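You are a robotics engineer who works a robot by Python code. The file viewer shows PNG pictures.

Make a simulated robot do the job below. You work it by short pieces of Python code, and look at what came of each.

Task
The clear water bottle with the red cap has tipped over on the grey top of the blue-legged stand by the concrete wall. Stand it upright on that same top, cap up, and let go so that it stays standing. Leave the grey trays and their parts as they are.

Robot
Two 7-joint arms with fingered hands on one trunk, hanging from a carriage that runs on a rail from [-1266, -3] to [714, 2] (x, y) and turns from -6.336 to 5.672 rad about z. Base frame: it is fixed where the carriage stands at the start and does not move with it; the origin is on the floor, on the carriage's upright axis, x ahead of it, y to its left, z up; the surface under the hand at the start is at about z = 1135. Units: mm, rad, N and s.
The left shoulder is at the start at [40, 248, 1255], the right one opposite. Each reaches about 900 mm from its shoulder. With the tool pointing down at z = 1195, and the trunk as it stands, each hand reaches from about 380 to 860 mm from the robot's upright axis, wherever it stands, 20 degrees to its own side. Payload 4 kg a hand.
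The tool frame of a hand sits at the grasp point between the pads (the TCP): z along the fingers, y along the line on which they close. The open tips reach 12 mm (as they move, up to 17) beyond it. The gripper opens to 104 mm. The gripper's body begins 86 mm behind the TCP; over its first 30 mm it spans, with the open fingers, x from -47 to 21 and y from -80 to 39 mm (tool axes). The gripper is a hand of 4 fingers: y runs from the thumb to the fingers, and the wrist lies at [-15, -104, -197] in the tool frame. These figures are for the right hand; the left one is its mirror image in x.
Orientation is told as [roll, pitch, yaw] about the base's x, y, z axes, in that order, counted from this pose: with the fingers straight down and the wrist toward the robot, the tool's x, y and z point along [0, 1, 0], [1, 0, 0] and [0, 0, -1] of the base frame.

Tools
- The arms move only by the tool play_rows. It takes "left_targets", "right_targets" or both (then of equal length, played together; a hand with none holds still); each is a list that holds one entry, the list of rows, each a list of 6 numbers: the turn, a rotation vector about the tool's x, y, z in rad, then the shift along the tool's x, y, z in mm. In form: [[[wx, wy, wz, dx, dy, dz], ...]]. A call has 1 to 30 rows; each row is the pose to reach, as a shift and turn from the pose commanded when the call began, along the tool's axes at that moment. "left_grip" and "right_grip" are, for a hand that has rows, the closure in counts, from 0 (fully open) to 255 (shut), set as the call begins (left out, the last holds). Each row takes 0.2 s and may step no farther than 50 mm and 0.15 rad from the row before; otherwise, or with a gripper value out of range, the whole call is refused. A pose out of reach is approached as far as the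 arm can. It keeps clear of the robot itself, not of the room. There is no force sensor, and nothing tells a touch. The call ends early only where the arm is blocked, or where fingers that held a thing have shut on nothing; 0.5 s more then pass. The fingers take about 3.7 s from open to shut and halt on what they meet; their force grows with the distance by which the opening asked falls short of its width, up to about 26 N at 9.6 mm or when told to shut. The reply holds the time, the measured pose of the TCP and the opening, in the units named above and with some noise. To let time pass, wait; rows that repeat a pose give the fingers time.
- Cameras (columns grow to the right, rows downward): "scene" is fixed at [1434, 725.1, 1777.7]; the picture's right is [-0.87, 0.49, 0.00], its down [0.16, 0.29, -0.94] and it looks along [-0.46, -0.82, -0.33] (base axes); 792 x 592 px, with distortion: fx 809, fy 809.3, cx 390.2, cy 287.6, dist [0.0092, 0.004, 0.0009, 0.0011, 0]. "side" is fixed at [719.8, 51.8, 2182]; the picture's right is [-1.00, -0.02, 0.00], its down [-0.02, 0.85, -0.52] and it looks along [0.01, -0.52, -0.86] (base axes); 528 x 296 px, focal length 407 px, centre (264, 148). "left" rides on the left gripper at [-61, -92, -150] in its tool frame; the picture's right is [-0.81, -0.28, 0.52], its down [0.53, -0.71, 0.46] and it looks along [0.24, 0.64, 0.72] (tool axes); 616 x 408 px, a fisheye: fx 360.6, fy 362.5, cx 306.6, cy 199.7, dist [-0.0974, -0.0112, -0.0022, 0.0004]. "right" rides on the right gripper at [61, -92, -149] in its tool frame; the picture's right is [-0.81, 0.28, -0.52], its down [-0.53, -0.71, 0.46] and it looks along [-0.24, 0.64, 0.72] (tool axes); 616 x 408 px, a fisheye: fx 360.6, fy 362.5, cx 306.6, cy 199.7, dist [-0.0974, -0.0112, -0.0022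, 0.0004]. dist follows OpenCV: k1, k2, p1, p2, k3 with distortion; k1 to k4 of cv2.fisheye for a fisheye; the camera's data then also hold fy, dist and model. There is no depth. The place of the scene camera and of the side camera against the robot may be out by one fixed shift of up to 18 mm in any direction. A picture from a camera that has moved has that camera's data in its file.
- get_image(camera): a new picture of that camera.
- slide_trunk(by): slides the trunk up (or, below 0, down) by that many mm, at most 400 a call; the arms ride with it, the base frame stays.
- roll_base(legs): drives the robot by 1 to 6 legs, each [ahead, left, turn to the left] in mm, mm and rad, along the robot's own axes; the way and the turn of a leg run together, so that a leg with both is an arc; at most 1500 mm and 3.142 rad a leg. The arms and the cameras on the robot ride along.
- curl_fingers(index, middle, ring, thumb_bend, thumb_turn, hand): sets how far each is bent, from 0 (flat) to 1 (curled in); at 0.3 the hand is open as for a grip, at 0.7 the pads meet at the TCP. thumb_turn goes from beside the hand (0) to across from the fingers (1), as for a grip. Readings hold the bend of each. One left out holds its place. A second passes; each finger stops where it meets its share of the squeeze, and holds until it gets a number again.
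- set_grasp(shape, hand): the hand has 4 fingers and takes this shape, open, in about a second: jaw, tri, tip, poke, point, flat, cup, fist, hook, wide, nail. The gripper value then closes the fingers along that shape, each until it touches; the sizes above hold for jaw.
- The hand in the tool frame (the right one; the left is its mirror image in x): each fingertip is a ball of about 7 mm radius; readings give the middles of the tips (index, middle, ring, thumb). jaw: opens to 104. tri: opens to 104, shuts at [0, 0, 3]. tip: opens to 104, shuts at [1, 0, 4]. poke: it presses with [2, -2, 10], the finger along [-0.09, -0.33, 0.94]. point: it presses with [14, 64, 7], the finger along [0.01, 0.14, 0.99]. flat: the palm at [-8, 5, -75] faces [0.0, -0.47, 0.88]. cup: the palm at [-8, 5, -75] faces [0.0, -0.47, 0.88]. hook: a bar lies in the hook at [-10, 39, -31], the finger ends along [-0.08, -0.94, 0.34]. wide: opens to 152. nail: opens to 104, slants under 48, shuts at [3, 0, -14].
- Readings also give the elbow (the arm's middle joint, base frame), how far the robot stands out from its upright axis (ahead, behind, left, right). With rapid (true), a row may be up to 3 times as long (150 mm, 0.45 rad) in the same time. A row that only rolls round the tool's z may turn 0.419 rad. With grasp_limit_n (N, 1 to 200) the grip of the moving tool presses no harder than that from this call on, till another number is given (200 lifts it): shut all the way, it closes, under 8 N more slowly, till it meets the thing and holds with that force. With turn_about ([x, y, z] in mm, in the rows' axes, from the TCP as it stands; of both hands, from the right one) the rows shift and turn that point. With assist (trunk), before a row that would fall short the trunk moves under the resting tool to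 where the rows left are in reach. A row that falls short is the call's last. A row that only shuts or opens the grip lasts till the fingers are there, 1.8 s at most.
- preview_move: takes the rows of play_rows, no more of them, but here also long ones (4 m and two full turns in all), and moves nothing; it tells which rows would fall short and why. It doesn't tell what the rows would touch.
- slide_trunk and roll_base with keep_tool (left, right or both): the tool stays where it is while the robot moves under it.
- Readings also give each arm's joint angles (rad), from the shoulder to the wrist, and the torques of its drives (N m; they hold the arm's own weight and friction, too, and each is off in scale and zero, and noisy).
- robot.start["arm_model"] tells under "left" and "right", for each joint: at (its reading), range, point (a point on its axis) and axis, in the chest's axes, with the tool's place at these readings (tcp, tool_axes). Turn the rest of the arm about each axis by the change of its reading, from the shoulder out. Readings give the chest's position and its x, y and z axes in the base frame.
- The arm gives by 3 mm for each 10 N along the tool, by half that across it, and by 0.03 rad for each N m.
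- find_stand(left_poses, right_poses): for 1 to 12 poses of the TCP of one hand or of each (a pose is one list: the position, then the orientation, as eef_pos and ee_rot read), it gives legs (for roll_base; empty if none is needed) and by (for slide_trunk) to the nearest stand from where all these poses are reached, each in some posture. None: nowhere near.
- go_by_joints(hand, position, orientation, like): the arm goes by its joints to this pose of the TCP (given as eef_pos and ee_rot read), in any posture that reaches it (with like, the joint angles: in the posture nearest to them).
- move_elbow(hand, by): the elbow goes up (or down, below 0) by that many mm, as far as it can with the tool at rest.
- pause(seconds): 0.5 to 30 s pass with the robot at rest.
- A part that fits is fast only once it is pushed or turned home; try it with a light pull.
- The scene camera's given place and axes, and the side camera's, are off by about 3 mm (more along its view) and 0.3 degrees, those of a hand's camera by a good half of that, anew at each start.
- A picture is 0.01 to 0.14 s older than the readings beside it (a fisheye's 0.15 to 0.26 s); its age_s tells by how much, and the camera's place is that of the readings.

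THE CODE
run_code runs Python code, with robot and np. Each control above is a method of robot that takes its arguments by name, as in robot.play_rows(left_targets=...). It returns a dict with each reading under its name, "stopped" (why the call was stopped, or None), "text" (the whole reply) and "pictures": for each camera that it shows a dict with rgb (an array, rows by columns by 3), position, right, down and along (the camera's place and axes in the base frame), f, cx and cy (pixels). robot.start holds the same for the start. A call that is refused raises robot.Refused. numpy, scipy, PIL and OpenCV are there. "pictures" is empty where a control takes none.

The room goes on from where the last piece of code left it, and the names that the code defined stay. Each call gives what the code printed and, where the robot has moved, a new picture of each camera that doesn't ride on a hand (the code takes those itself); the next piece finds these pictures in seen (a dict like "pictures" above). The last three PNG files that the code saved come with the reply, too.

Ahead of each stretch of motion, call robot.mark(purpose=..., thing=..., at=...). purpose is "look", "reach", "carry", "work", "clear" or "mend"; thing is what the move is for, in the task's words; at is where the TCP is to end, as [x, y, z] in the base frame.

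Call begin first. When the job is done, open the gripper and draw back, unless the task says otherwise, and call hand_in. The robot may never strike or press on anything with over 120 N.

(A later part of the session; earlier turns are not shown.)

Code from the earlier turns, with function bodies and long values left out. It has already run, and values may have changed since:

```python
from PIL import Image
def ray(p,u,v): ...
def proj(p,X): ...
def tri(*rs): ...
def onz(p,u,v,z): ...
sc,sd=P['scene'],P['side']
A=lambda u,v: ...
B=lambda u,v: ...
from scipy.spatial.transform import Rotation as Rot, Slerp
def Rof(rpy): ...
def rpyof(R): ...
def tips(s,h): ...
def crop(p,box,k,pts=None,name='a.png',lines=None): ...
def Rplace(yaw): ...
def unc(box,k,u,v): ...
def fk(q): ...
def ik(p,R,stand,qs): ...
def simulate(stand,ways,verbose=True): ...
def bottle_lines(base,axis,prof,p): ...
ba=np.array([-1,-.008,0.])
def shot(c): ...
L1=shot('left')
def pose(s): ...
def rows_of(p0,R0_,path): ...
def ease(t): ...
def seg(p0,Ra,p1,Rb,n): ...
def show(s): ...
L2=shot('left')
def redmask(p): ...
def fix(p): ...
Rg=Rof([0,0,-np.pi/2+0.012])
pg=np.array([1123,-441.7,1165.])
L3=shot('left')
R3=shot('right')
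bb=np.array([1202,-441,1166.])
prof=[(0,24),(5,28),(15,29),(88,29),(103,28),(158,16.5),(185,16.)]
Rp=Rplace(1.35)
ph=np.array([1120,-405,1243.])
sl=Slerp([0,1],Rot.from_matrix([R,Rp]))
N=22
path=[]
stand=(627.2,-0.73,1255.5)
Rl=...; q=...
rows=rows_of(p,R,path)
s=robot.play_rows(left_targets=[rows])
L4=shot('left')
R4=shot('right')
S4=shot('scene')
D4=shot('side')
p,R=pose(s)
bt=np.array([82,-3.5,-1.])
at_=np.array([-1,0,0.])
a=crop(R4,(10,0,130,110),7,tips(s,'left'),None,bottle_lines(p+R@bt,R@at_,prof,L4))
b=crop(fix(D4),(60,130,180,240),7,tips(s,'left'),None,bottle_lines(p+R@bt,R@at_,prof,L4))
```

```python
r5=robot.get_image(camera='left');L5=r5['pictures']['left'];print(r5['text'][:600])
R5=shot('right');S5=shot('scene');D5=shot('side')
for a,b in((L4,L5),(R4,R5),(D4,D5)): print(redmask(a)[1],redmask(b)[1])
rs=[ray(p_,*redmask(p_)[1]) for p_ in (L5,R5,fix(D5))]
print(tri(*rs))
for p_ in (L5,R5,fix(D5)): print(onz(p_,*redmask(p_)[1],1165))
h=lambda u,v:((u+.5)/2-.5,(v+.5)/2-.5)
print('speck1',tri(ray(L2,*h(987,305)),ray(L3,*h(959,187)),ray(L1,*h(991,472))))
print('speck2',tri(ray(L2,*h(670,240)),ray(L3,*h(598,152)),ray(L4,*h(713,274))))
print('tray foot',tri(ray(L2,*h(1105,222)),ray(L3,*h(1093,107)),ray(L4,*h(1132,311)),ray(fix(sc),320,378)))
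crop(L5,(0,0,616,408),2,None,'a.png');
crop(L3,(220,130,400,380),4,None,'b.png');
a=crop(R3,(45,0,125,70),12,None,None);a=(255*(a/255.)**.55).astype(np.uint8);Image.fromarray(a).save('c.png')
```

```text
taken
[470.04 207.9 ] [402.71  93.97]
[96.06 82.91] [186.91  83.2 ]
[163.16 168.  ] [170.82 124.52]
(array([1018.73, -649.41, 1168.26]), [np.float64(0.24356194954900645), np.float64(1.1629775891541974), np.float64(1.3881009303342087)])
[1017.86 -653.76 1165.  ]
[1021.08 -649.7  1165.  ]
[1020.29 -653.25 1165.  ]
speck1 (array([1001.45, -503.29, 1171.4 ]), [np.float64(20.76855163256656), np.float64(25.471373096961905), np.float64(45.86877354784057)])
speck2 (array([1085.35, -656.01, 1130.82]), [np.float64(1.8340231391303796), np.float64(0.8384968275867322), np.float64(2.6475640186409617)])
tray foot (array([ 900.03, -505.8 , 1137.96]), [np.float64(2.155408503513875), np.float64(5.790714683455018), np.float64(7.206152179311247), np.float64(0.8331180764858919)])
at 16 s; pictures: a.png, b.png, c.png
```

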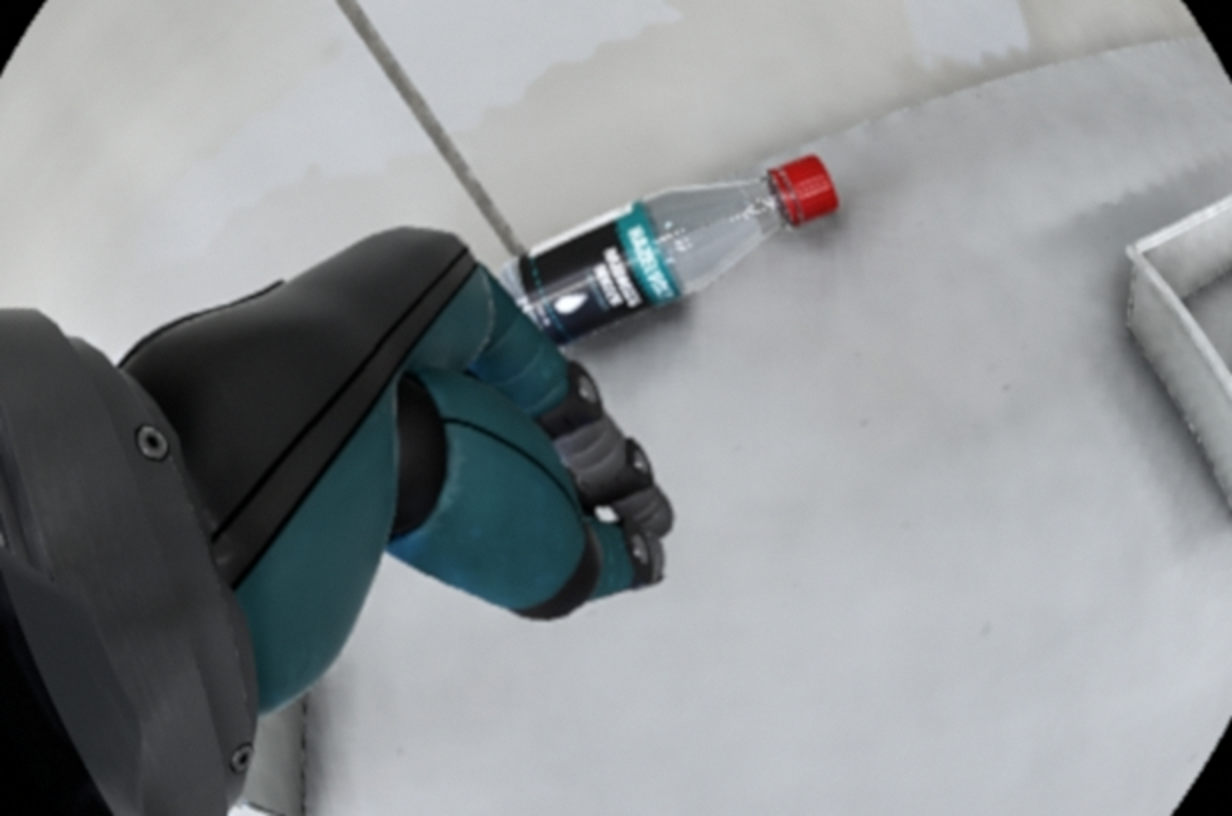

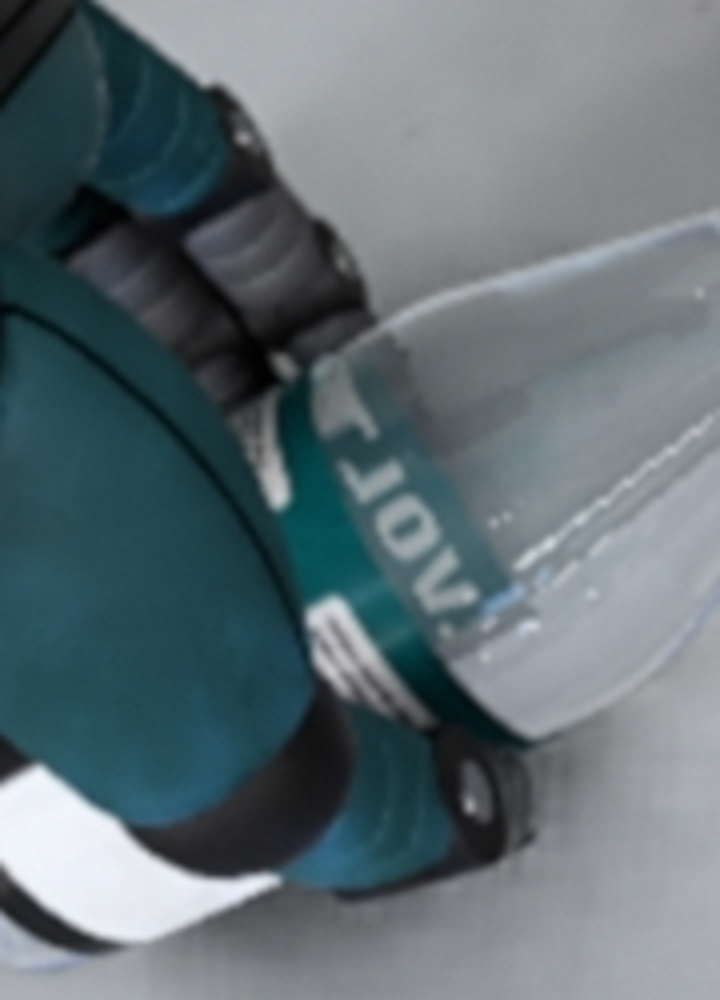

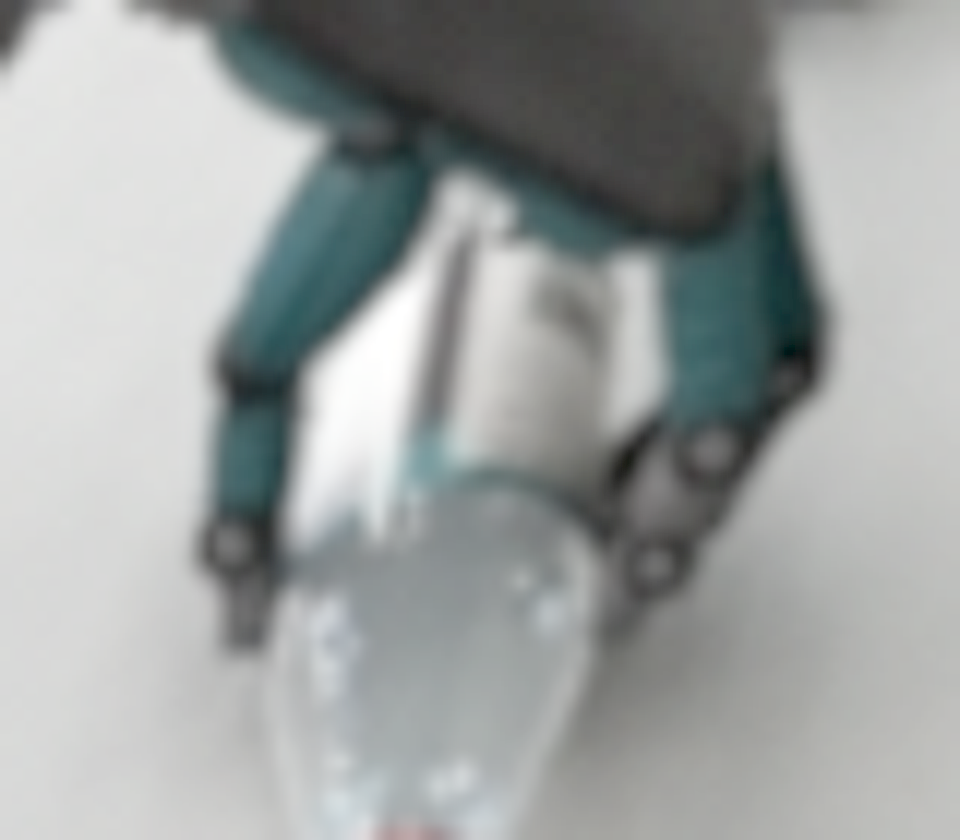

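```python
L6=shot('left');R6=shot('right');S6=shot('scene');D6=shot('side')
for a,b in((L5,L6),(R5,R6),(D5,D6)): print(redmask(a)[1],redmask(b)[1])
rs=[ray(p_,*redmask(p_)[1]) for p_ in (L6,R6,fix(D6))]
print(tri(*rs))
crop(L6,(0,0,616,408),2,None,'a.png');crop(R6,(0,0,616,408),2,None,'b.png');crop(D6,(0,60,264,240),4,None,'c.png');
```

```text
[402.71  93.97] [402.41  93.55]
[186.91  83.2 ] [187.25  83.08]
[170.82 124.52] [170.98 124.56]
(array([1018.59, -649.71, 1168.45]), [np.float64(0.09949841508960854), np.float64(0.8640483347281006), np.float64(0.8544339730616807)])
at 18 s; pictures: a.png, b.png, c.png
```

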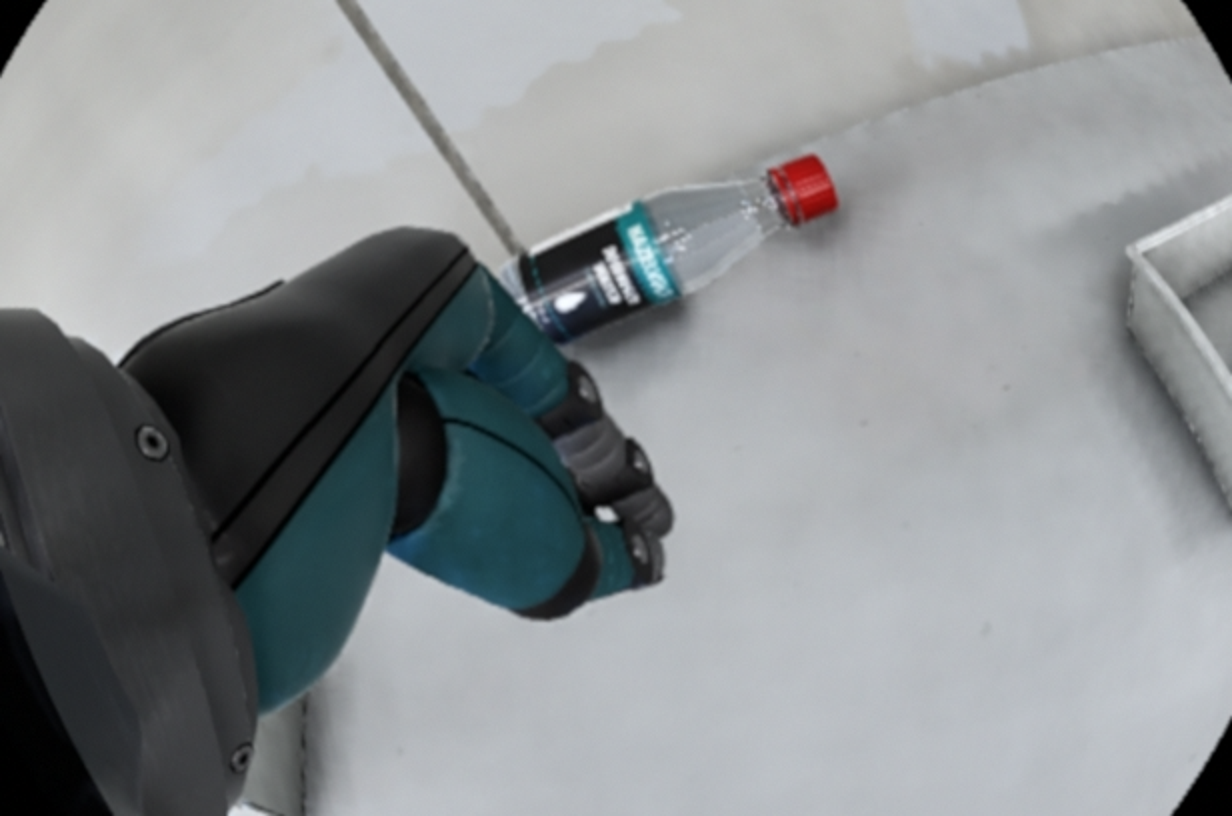

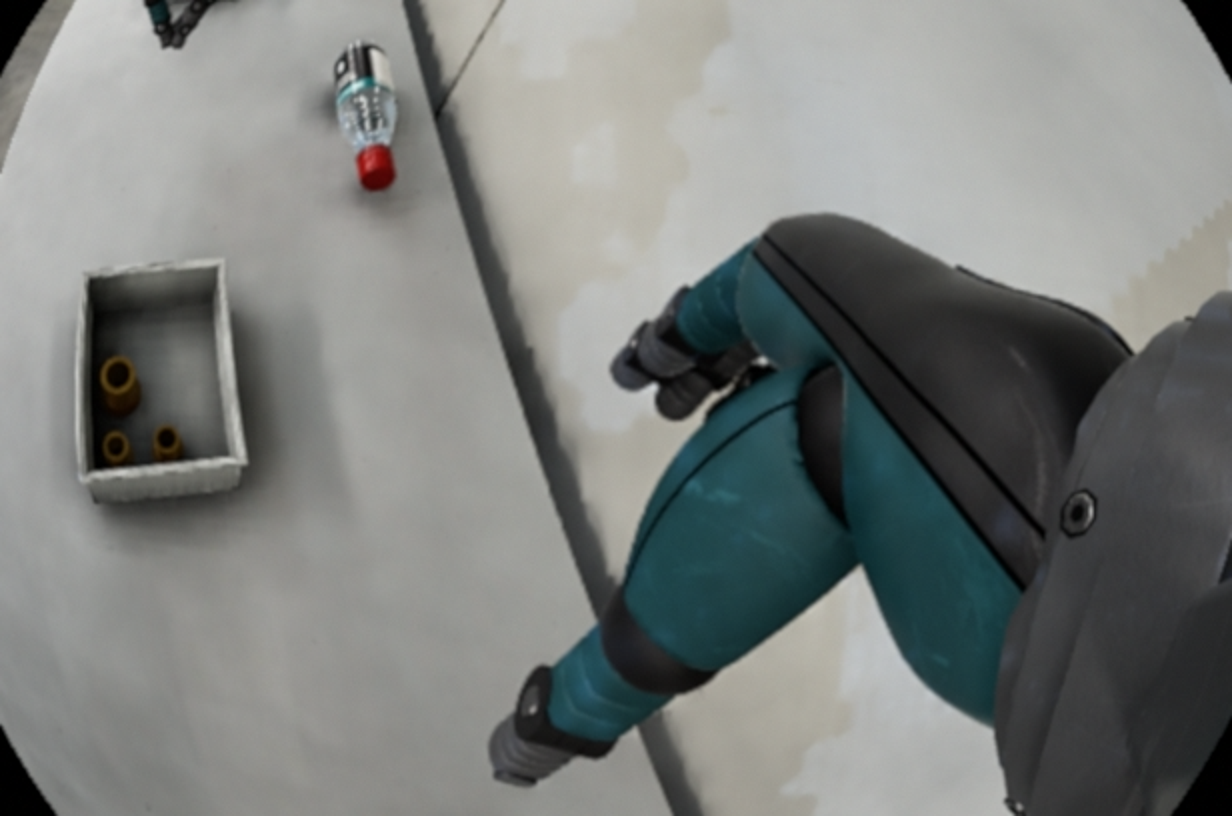

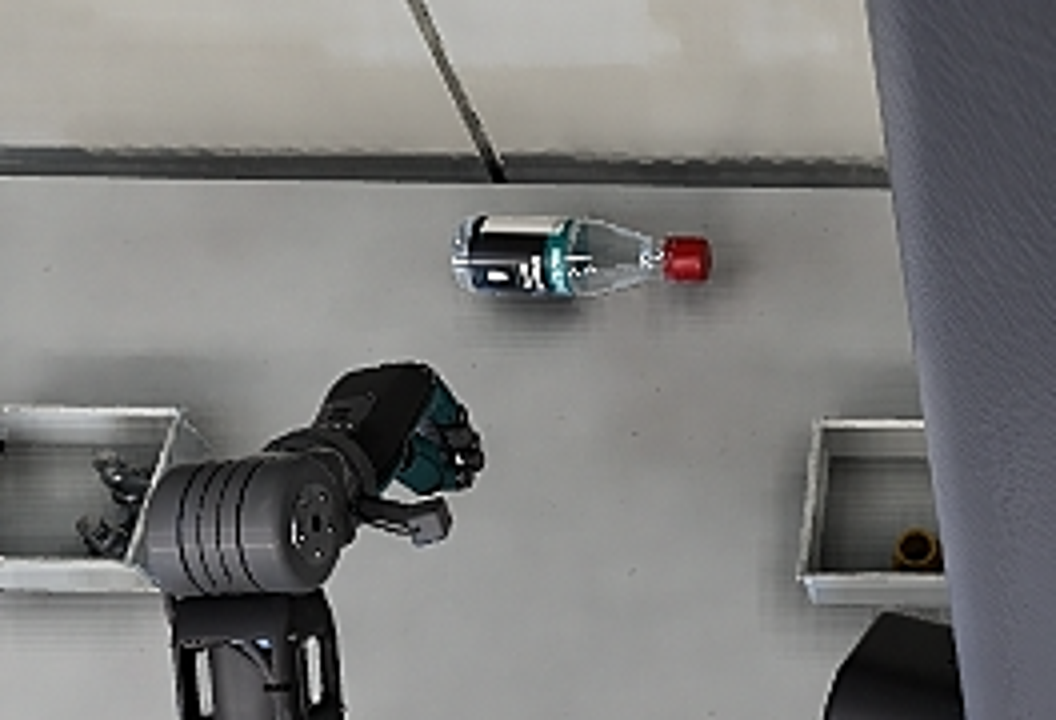

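```python
sp={'L6':(L6,[(1006,386),(891,422),(856,354),(904,523),(987,630),(399,750)]),'L2':(L2,[(987,305),(849,367),(670,240),(460,775)]),'L3':(L3,[(959,187),(1002,487),(598,152),(345,757)]),'L1':(L1,[(991,472),(946,312),(872,277),(1000,274),(1043,286),(1070,407)])}
al=[]
for k,(p_,l) in sp.items():
    for uv in l: al.append((k,ray(p_,*h(*uv)),onz(p_,*h(*uv),1137)))
used=set()
for i,a in enumerate(al):
    if i in used: continue
    g=[j for j,b in enumerate(al) if np.linalg.norm(a[2]-b[2])<9];used|=set(g)
    if len(g)>1: print([al[j][0] for j in g],tri(*[al[j][1] for j in g]))
# wall seam: vertical line seen from two cameras
o1,d1=ray(fix(sc),107,362);o2,d2=ray(fix(sd),124,101)
t=np.linalg.solve(np.array([d1[:2],-d2[:2]]).T,(o2-o1)[:2]);print('wall seam',o1+t[0]*d1,o2+t[1]*d2)
ba2=np.array([-1,0.035,0.]);ba2/=np.linalg.norm(ba2);bb2=np.array([1019,-650.5,1167.])-171*ba2;print(bb2)
a=crop(fix(D6),(100,100,190,150),10,None,None,bottle_lines(bb2,ba2,prof,D6))
b=crop(L6,(240,60,440,190),5,None,'b.png',bottle_lines(bb2,ba2,prof,D6))
c=crop(R6,(150,10,220,110),5,None,None,bottle_lines(bb2,ba2,prof,D6))
Image.fromarray(np.hstack([a,c])).save('a.png')
def sim2(stand,ways):
    q=np.array(s['left_joint angles']);p,R=pose(s)
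    for t in np.linspace(0,1,6)[1:]:
        q,e,J=ik(p,R,np.array([627.2,-.73,1255.5])*(1-t)+t*np.array(stand),q)
    print('stand',stand,q,e,J[3].round())
    for p1,R1 in ways:
        sl=Slerp([0,1],Rot.from_matrix([R,R1]));em=0
        for t in np.linspace(0,1,9)[1:]:
            q,e,J=ik(p+(p1-p)*t,sl(t).as_matrix(),stand,q);em=max(em,e)
        print('  q',q,'err %.1f'%em,'elbow',J[3].round(),'wrist',J[5].round())
        p,R=p1,R1
Rg2=Rof([0,0,-np.pi/2-0.035])
for st in [(627,-1.27,1255),(627,-1.37,1255),(627,-1.4,1450)]:
    Rp=Rplace(1.4)
    sim2(st,[(np.array([1112,-653,1230.]),Rg2),(np.array([1112,-653,1153.]),Rg2),(np.array([1112,-640,1230.]),Rg2),(np.array([1190,-410,1250.]),Rp),(np.array([1190,-410,1216.]),Rp),(np.array([1190,-410,1240.])-100*Rp[:,2],Rp)])
```

```text
['L6', 'L2', 'L3'] (array([ 974.94, -512.79, 1127.  ]), [np.float64(1.463616378074759), np.float64(1.0908298171740791), np.float64(0.5751481859397598)])
['L6', 'L1'] (array([1033.86, -556.51, 1138.24]), [np.float64(0.24283660265486848), np.float64(0.24283660265510035)])
['L6', 'L3'] (array([1023.38, -422.53, 1101.63]), [np.float64(0.6084072005591545), np.float64(0.6084072005591632)])
['L6', 'L2', 'L3'] (array([1285.1 , -432.23, 1130.95]), [np.float64(1.4929504014841464), np.float64(0.9970300025741393), np.float64(0.7172246818586523)])
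['L2', 'L3', 'L1'] (array([1085.95, -650.18, 1133.8 ]), [np.float64(0.09962320531747447), np.float64(0.8910969896776364), np.float64(0.979852387337279)])
wall seam [1218.06 -804.02 1122.42] [1218.06 -804.02 1081.53]
[1189.9  -656.48 1167.  ]
stand (627, -1.27, 1255) [ 1.05  1.05 -0.44  1.8   1.29 -1.52  0.38] 0.008463797603856803 [1187.  -38. 1193.]
  q [ 1.6   0.35 -0.78  0.65  1.01 -1.41 -0.18] err 0.0 elbow [1056. -235. 1285.] wrist [1131. -549. 1427.]
  q [ 1.42  0.42 -0.78  0.82  1.01 -1.33 -0.12] err 0.0 elbow [1075. -222. 1231.] wrist [1131. -549. 1350.]
  q [ 1.55  0.41 -0.77  0.78  1.02 -1.44 -0.13] err 0.0 elbow [1071. -225. 1272.] wrist [1131. -536. 1427.]
  q [ 0.17  0.33  0.43  2.28  0.38 -0.98  1.59] err 0.0 elbow [1012.   -5.  962.] wrist [1120. -198. 1236.]
  q [ 0.09  0.29  0.44  2.27  0.38 -0.88  1.56] err 0.0 elbow [993.  15. 951.] wrist [1120. -198. 1202.]
  q [-0.1   0.35  0.75  2.43  0.7  -0.95  1.51] err 0.0 elbow [1000.   83.  957.] wrist [1137.  -99. 1226.]
stand (627, -1.37, 1255) [ 0.89  1.28 -0.33  1.88  1.4  -1.44  0.42] 0.019514313226996573 [1200.  -24. 1214.]
  q [ 1.51  0.55 -0.74  0.88  1.01 -1.47 -0.09] err 0.0 elbow [1085. -242. 1260.] wrist [1131. -549. 1427.]
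  q [ 1.33  0.61 -0.73  1.01  1.02 -1.38 -0.05] err 0.0 elbow [1099. -226. 1212.] wrist [1131. -549. 1350.]
  q [ 1.47  0.59 -0.73  0.98  1.03 -1.5  -0.06] err 0.0 elbow [1096. -232. 1251.] wrist [1131. -536. 1427.]
  q [ 0.1   0.31  0.61  2.35  0.44 -1.01  1.55] err 0.0 elbow [1003.  -20.  955.] wrist [1120. -198. 1236.]
  q [ 0.01  0.26  0.61  2.33  0.45 -0.91  1.5 ] err 0.0 elbow [981.   1. 946.] wrist [1120. -198. 1202.]
  q [-0.16  0.29  0.94  2.47  0.79 -0.99  1.44] err 0.0 elbow [986.  64. 952.] wrist [1137.  -99. 1226.]
stand (627, -1.4, 1450) [ 0.55  1.62 -0.67  2.01  1.34 -0.7   0.53] 0.026581416487120767 [1202.   37. 1461.]
  q [ 1.14  0.73 -0.83  1.11  1.08 -1.15 -0.  ] err 0.0 elbow [1116. -203. 1362.] wrist [1131. -549. 1427.]
  q [ 1.04  0.7  -0.85  1.06  1.07 -1.02 -0.03] err 0.0 elbow [1108. -197. 1334.] wrist [1131. -549. 1350.]
  q [ 1.11  0.77 -0.82  1.18  1.08 -1.16  0.03] err 0.0 elbow [1125. -190. 1359.] wrist [1131. -536. 1427.]
  q [-0.31  0.16  0.55  2.14  0.54 -0.38  1.37] err 0.0 elbow [ 933.   85. 1139.] wrist [1120. -198. 1236.]
  q [-0.35  0.17  0.52  2.06  0.57 -0.27  1.35] err 0.0 elbow [ 934.   96. 1142.] wrist [1120. -198. 1202.]
  q [-0.71  0.28  0.68  2.22  0.78 -0.15  1.42] err 0.0 elbow [ 954.  201. 1203.] wrist [1137.  -99. 1226.]
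at 18 s; pictures: b.png, a.png
```

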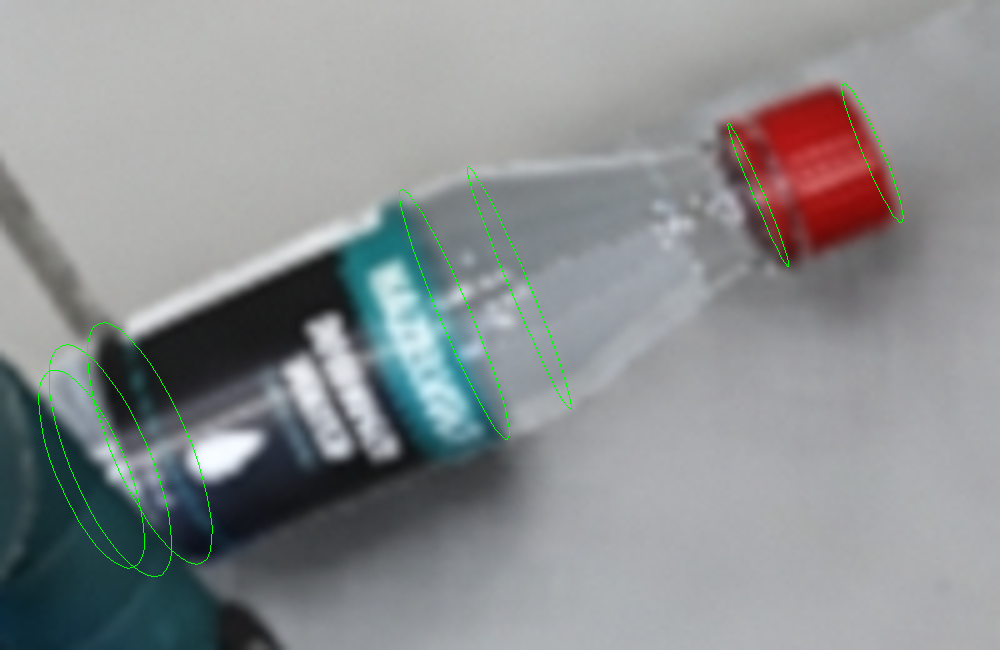

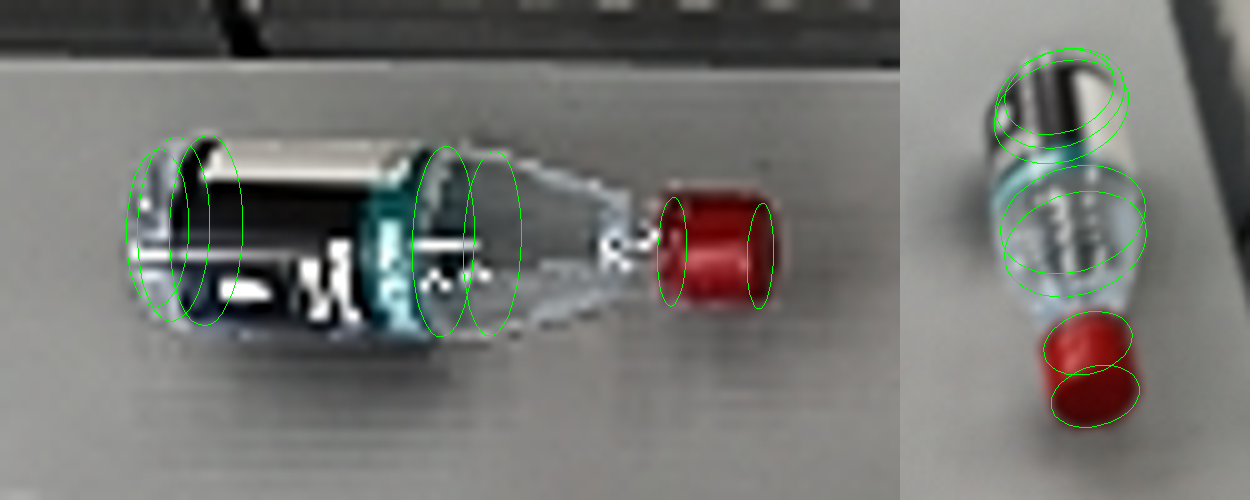

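```python
robot.mark(purpose='mend',thing='clear water bottle with the red cap',at=[1112,-652,1151])
s=robot.slide_trunk(by=170,keep_tool='left');show(s)
if s['stopped'] is None:
    s=robot.roll_base(legs=[[0,0,-0.65]],keep_tool='left');print(s['text'])
ba2=np.array([-1,0.015,0.]);ba2/=np.linalg.norm(ba2);bb2=np.array([1019,-651,1165.])-171*ba2
Rg2=Rof([0,0,-np.pi/2-0.015])
p,R=pose(s);p1=np.array([1112,-652,1228.])
rows=rows_of(p,R,seg(p,R,p1,Rg2,14))
print(robot.preview_move(left_targets=[rows])['text'])
```

```text
stopped None
t 21.7
left_eef_pos [1121.4, -438.1, 1234.6]
left_ee_rot [-0.149, -0.103, -1.435]
left_opening 0.0
left_shape jaw
left_bend [0.69, 0.71, 0.71, 0.7, 1.0]
left_fingertips [[-6.7, 4.1, 5.0], [11.4, 1.8, 4.3], [26.7, 3.8, 0.8], [0.1, -4.2, 2.6]]
left_joint angles [1.115, 0.3, -0.86, 1.319, 1.07, -1.192, 0.077]
left_joint torques [20.18, 0.34, 6.08, 4.84, 0.1, 0.64, -0.1]
left_elbow [1091.5, 20.7, 1304.0]
chest position [627.4, 1.2, 1423.9]
t: 27.5
left_eef_pos: [1114.5, -446.4, 1235.3]
left_ee_rot: [-0.15, -0.105, -1.454]
left_opening: 0.0
left_shape: jaw
left_bend: [0.69, 0.71, 0.71, 0.7, 1.0]
left_fingertips: [[-6.1, 5.2, 4.9], [11.4, 1.8, 4.3], [26.7, 3.8, 0.8], [0.1, -4.2, 2.6]]
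left_joint angles: [0.4, 1.555, -0.417, 1.997, 1.356, -0.819, 0.497]
left_joint torques: [7.91, 13.32, 8.92, -0.23, -0.04, 0.77, -0.14]
left_elbow: [1205.7, 26.6, 1420.5]
right_eef_pos: [272.5, -426.7, 1617.3]
right_ee_rot: [-0.002, 0.001, -1.399]
right_opening: 103.7
right_shape: jaw
right_bend: [0.3, 0.3, 0.3, 0.3, 0.97]
right_fingertips: [[6.0, 57.9, 3.5], [-10.9, 59.2, 3.3], [-27.9, 58.6, 0.6], [0.8, -59.2, 1.9]]
right_joint angles: [2.379, 1.304, -1.276, 1.737, 1.696, -2.009, 0.464]
right_joint torques: [7.39, -10.97, 4.47, -2.3, -0.13, 0.6, 0.09]
right_elbow: [102.0, -203.5, 1513.5]
trunk travel left (down, up): [-548.0, 215.0]
robot x, y, heading: [625.5, 1.5, -1.399]
stands out: [568.0, 94.0, 638.0, 622.0]
chest position: [626.8, 1.9, 1425.4]
chest axes: [[0.1723, -0.985, 0.0001], [0.985, 0.1723, -0.0001], [0.0001, 0.0001, 1.0]]
every row is in reach
left fingertips at the last pose, as now bent (base frame): [[1106.0, -657.0, 1223.0], [1123.0, -655.0, 1224.0], [1139.0, -657.0, 1227.0], [1112.0, -648.0, 1225.0]]
at 28 s; pictures: scene, side
```

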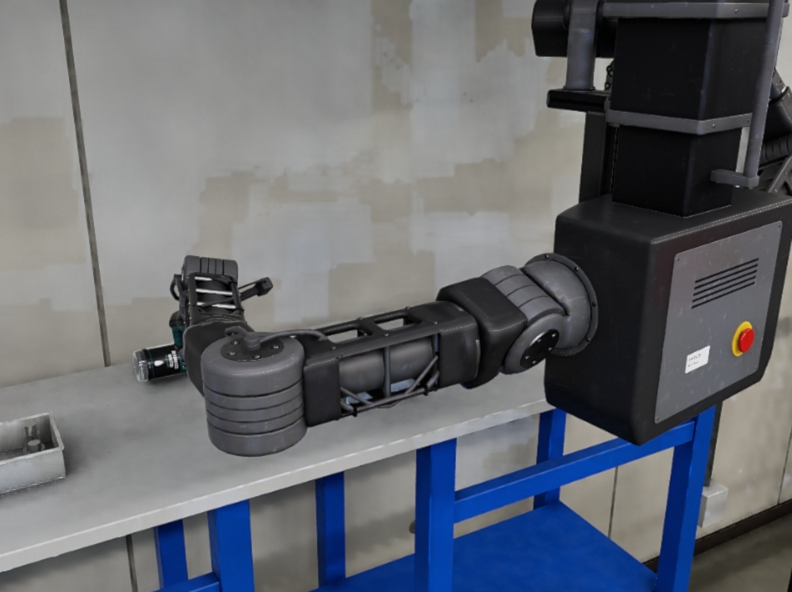

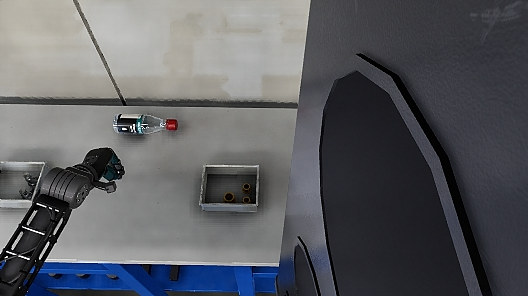

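```python
robot.mark(purpose='mend',thing='clear water bottle with the red cap',at=[1112,-652,1151])
s=robot.play_rows(left_targets=[rows],left_grip=0,grasp_limit_n=200);show(s)
L7=shot('left');S7=shot('scene');D7=shot('side');R7=shot('right')
crop(L7,(0,0,616,408),2,tips(s,'left'),'a.png',bottle_lines(bb2,ba2,prof,L7));
a=crop(fix(S7),(110,270,240,400),6,tips(s,'left'),None,bottle_lines(bb2,ba2,prof,L7));
b=crop(fix(D7),(70,80,200,210),6,tips(s,'left'),None,bottle_lines(bb2,ba2,prof,L7));
Image.fromarray(np.hstack([a,b])).save('b.png')
print(tri(*[ray(p_,*redmask(p_)[1]) for p_ in (L6,L7,R6,fix(D6))]),tri(*[ray(p_,*redmask(p_)[1]) for p_ in (L6,L7)]))
```

```text
stopped None
t 30.7
left_eef_pos [1111.9, -652.5, 1229.8]
left_ee_rot [0.002, -0.001, -1.583]
left_opening 102.8
left_shape jaw
left_bend [0.31, 0.3, 0.3, 0.3, 0.97]
left_fingertips [[-6.6, 57.3, 2.7], [11.2, 58.5, 4.3], [27.9, 59.8, 0.5], [0.6, -59.4, 1.9]]
left_joint angles [1.121, 0.668, -0.686, 1.112, 0.965, -1.25, -0.005]
left_joint torques [19.17, 3.97, 6.27, 5.34, -0.03, 0.77, -0.01]
left_elbow [1106.1, -204.4, 1333.2]
chest position [626.8, 2.0, 1425.4]
(array([1019.21, -651.36, 1167.6 ]), [np.float64(0.7970486025192136), np.float64(2.3638125902333016), np.float64(2.00240104680625), np.float64(0.17286578980772316)]) (array([1018.55, -655.13, 1164.65]), [np.float64(0.7378166080623841), np.float64(0.7378166080624852)])
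at 31 s; pictures: scene, side, a.png, b.png
```

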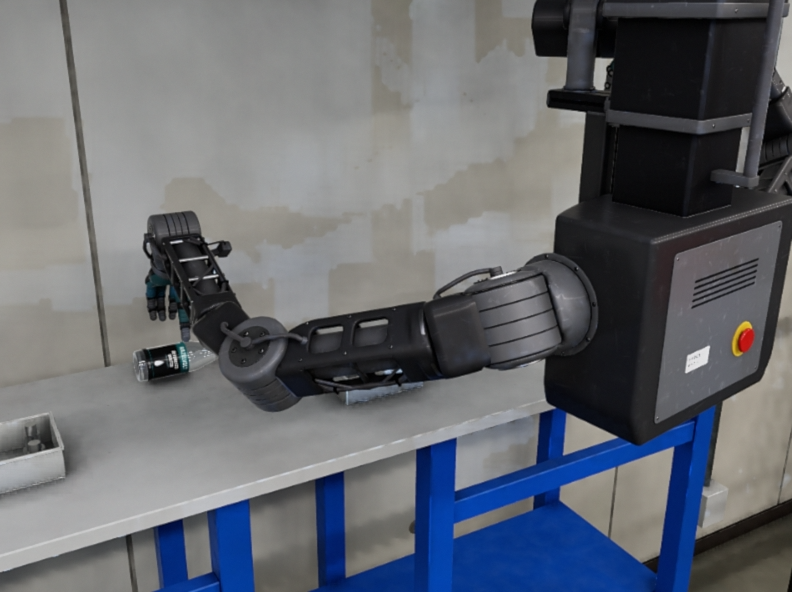

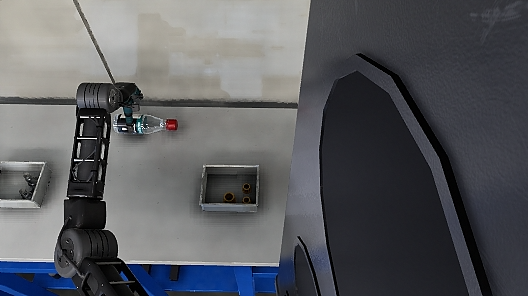

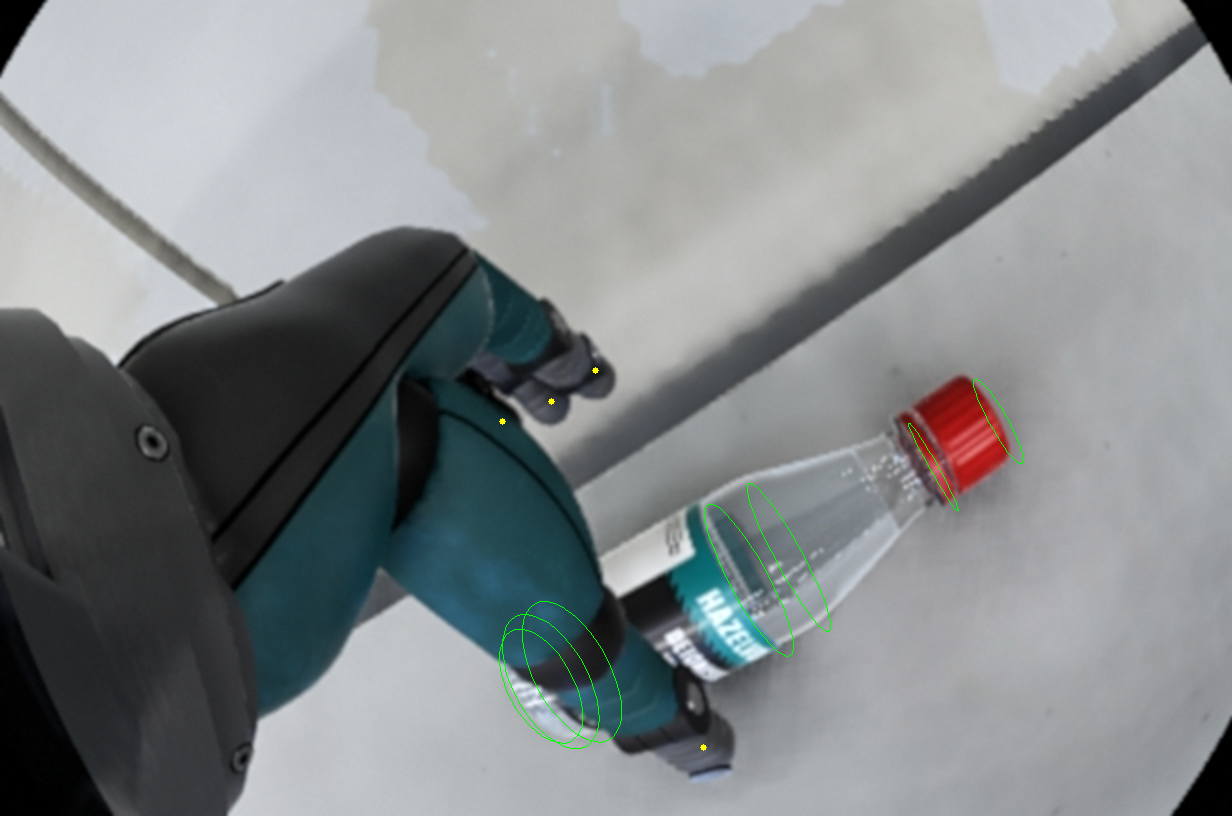

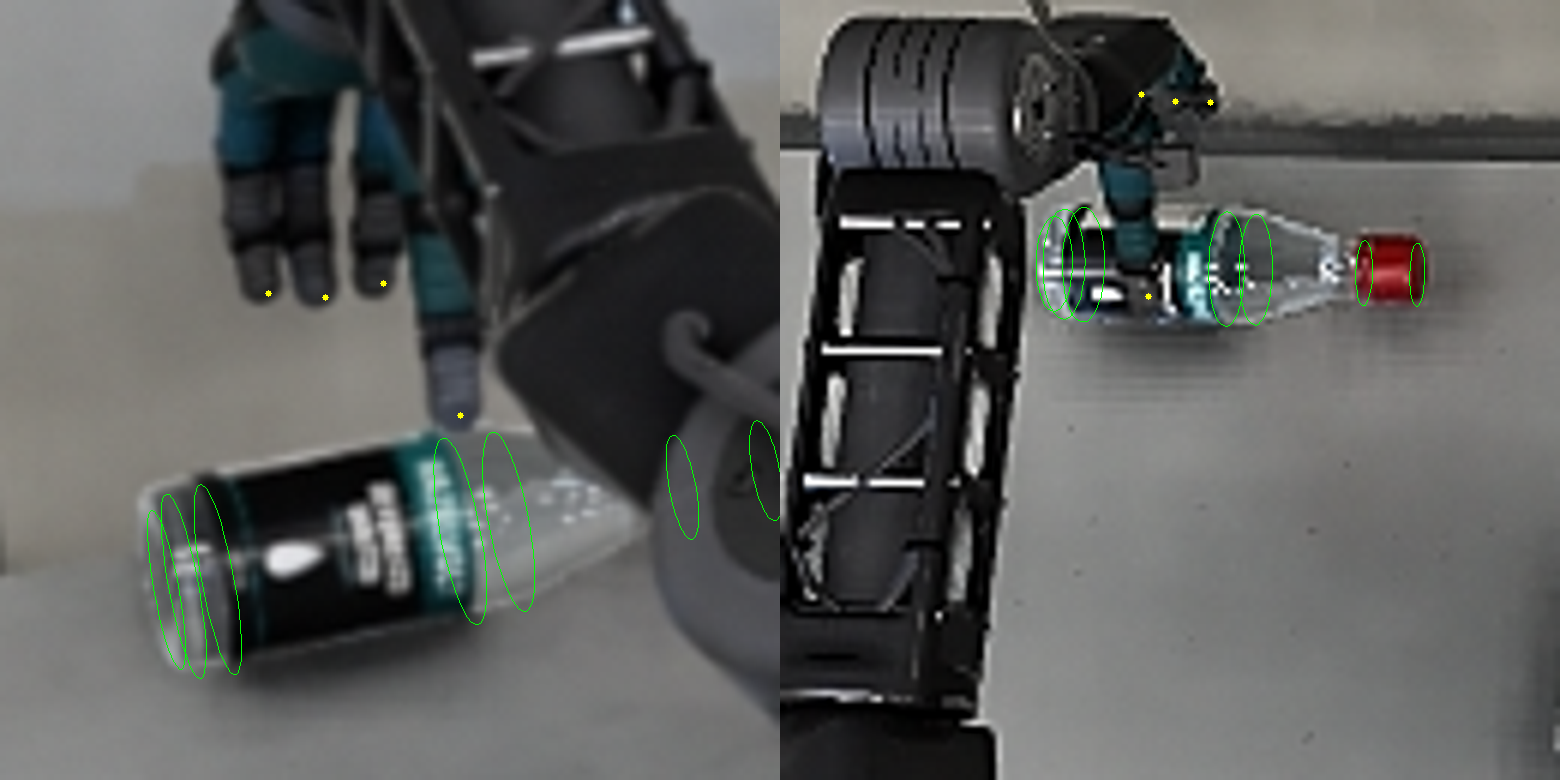

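```python
p,R=pose(s)
pg=np.array([1113,-654,1151.5])
robot.mark(purpose='mend',thing='clear water bottle with the red cap',at=pg.tolist())
s=robot.play_rows(left_targets=[rows_of(p,R,seg(p,R,pg,Rg2,6))],left_grip=30);show(s)
if s['stopped'] is None and np.linalg.norm(pose(s)[0]-pg)<4:
    s=robot.play_rows(left_targets=[[[0,0,0,0,0,0]]*6],left_grip=255);show(s)
L8=shot('left');S8=shot('scene');D8=shot('side')
bb2=np.array([1192,-655,1165.])
crop(L8,(0,0,616,408),2,tips(s,'left'),'a.png',bottle_lines(bb2,ba2,prof,L7));
a=crop(fix(S8),(110,280,240,410),6,tips(s,'left'),None,bottle_lines(bb2,ba2,prof,L7));
b=crop(fix(D8),(70,80,200,210),6,tips(s,'left'),None,bottle_lines(bb2,ba2,prof,L7));
Image.fromarray(np.hstack([a,b])).save('b.png')
```

```text
stopped None
t 32.4
left_eef_pos [1112.2, -653.7, 1150.9]
left_ee_rot [-0.001, 0.003, -1.587]
left_opening 91.3
left_shape jaw
left_bend [0.35, 0.35, 0.34, 0.35, 0.98]
left_fingertips [[-5.7, 52.8, 4.3], [11.8, 52.9, 3.6], [27.4, 54.5, 0.4], [0.5, -54.1, 2.8]]
left_joint angles [1.004, 0.649, -0.686, 1.068, 0.951, -1.114, -0.038]
left_joint torques [18.94, 5.41, 6.03, 5.16, 0.15, 0.83, 0.02]
left_elbow [1099.3, -202.7, 1301.7]
chest position [626.9, 2.0, 1425.4]
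stopped None
t 36.7
left_eef_pos [1112.9, -652.3, 1150.4]
left_ee_rot [-0.001, 0.003, -1.585]
left_opening 34.6
left_shape jaw
left_bend [0.58, 0.59, 0.57, 0.55, 1.0]
left_fingertips [[-5.7, 23.5, 2.4], [11.0, 22.2, 3.9], [28.1, 25.2, 0.0], [0.2, -24.8, 2.4]]
left_joint angles [1.004, 0.649, -0.686, 1.068, 0.951, -1.115, -0.04]
left_joint torques [21.64, 5.44, 6.9, 5.41, 0.17, 0.85, 0.09]
left_elbow [1099.3, -202.7, 1301.7]
chest position [626.7, 2.1, 1425.4]
at 37 s; pictures: scene, side, a.png, b.png
```

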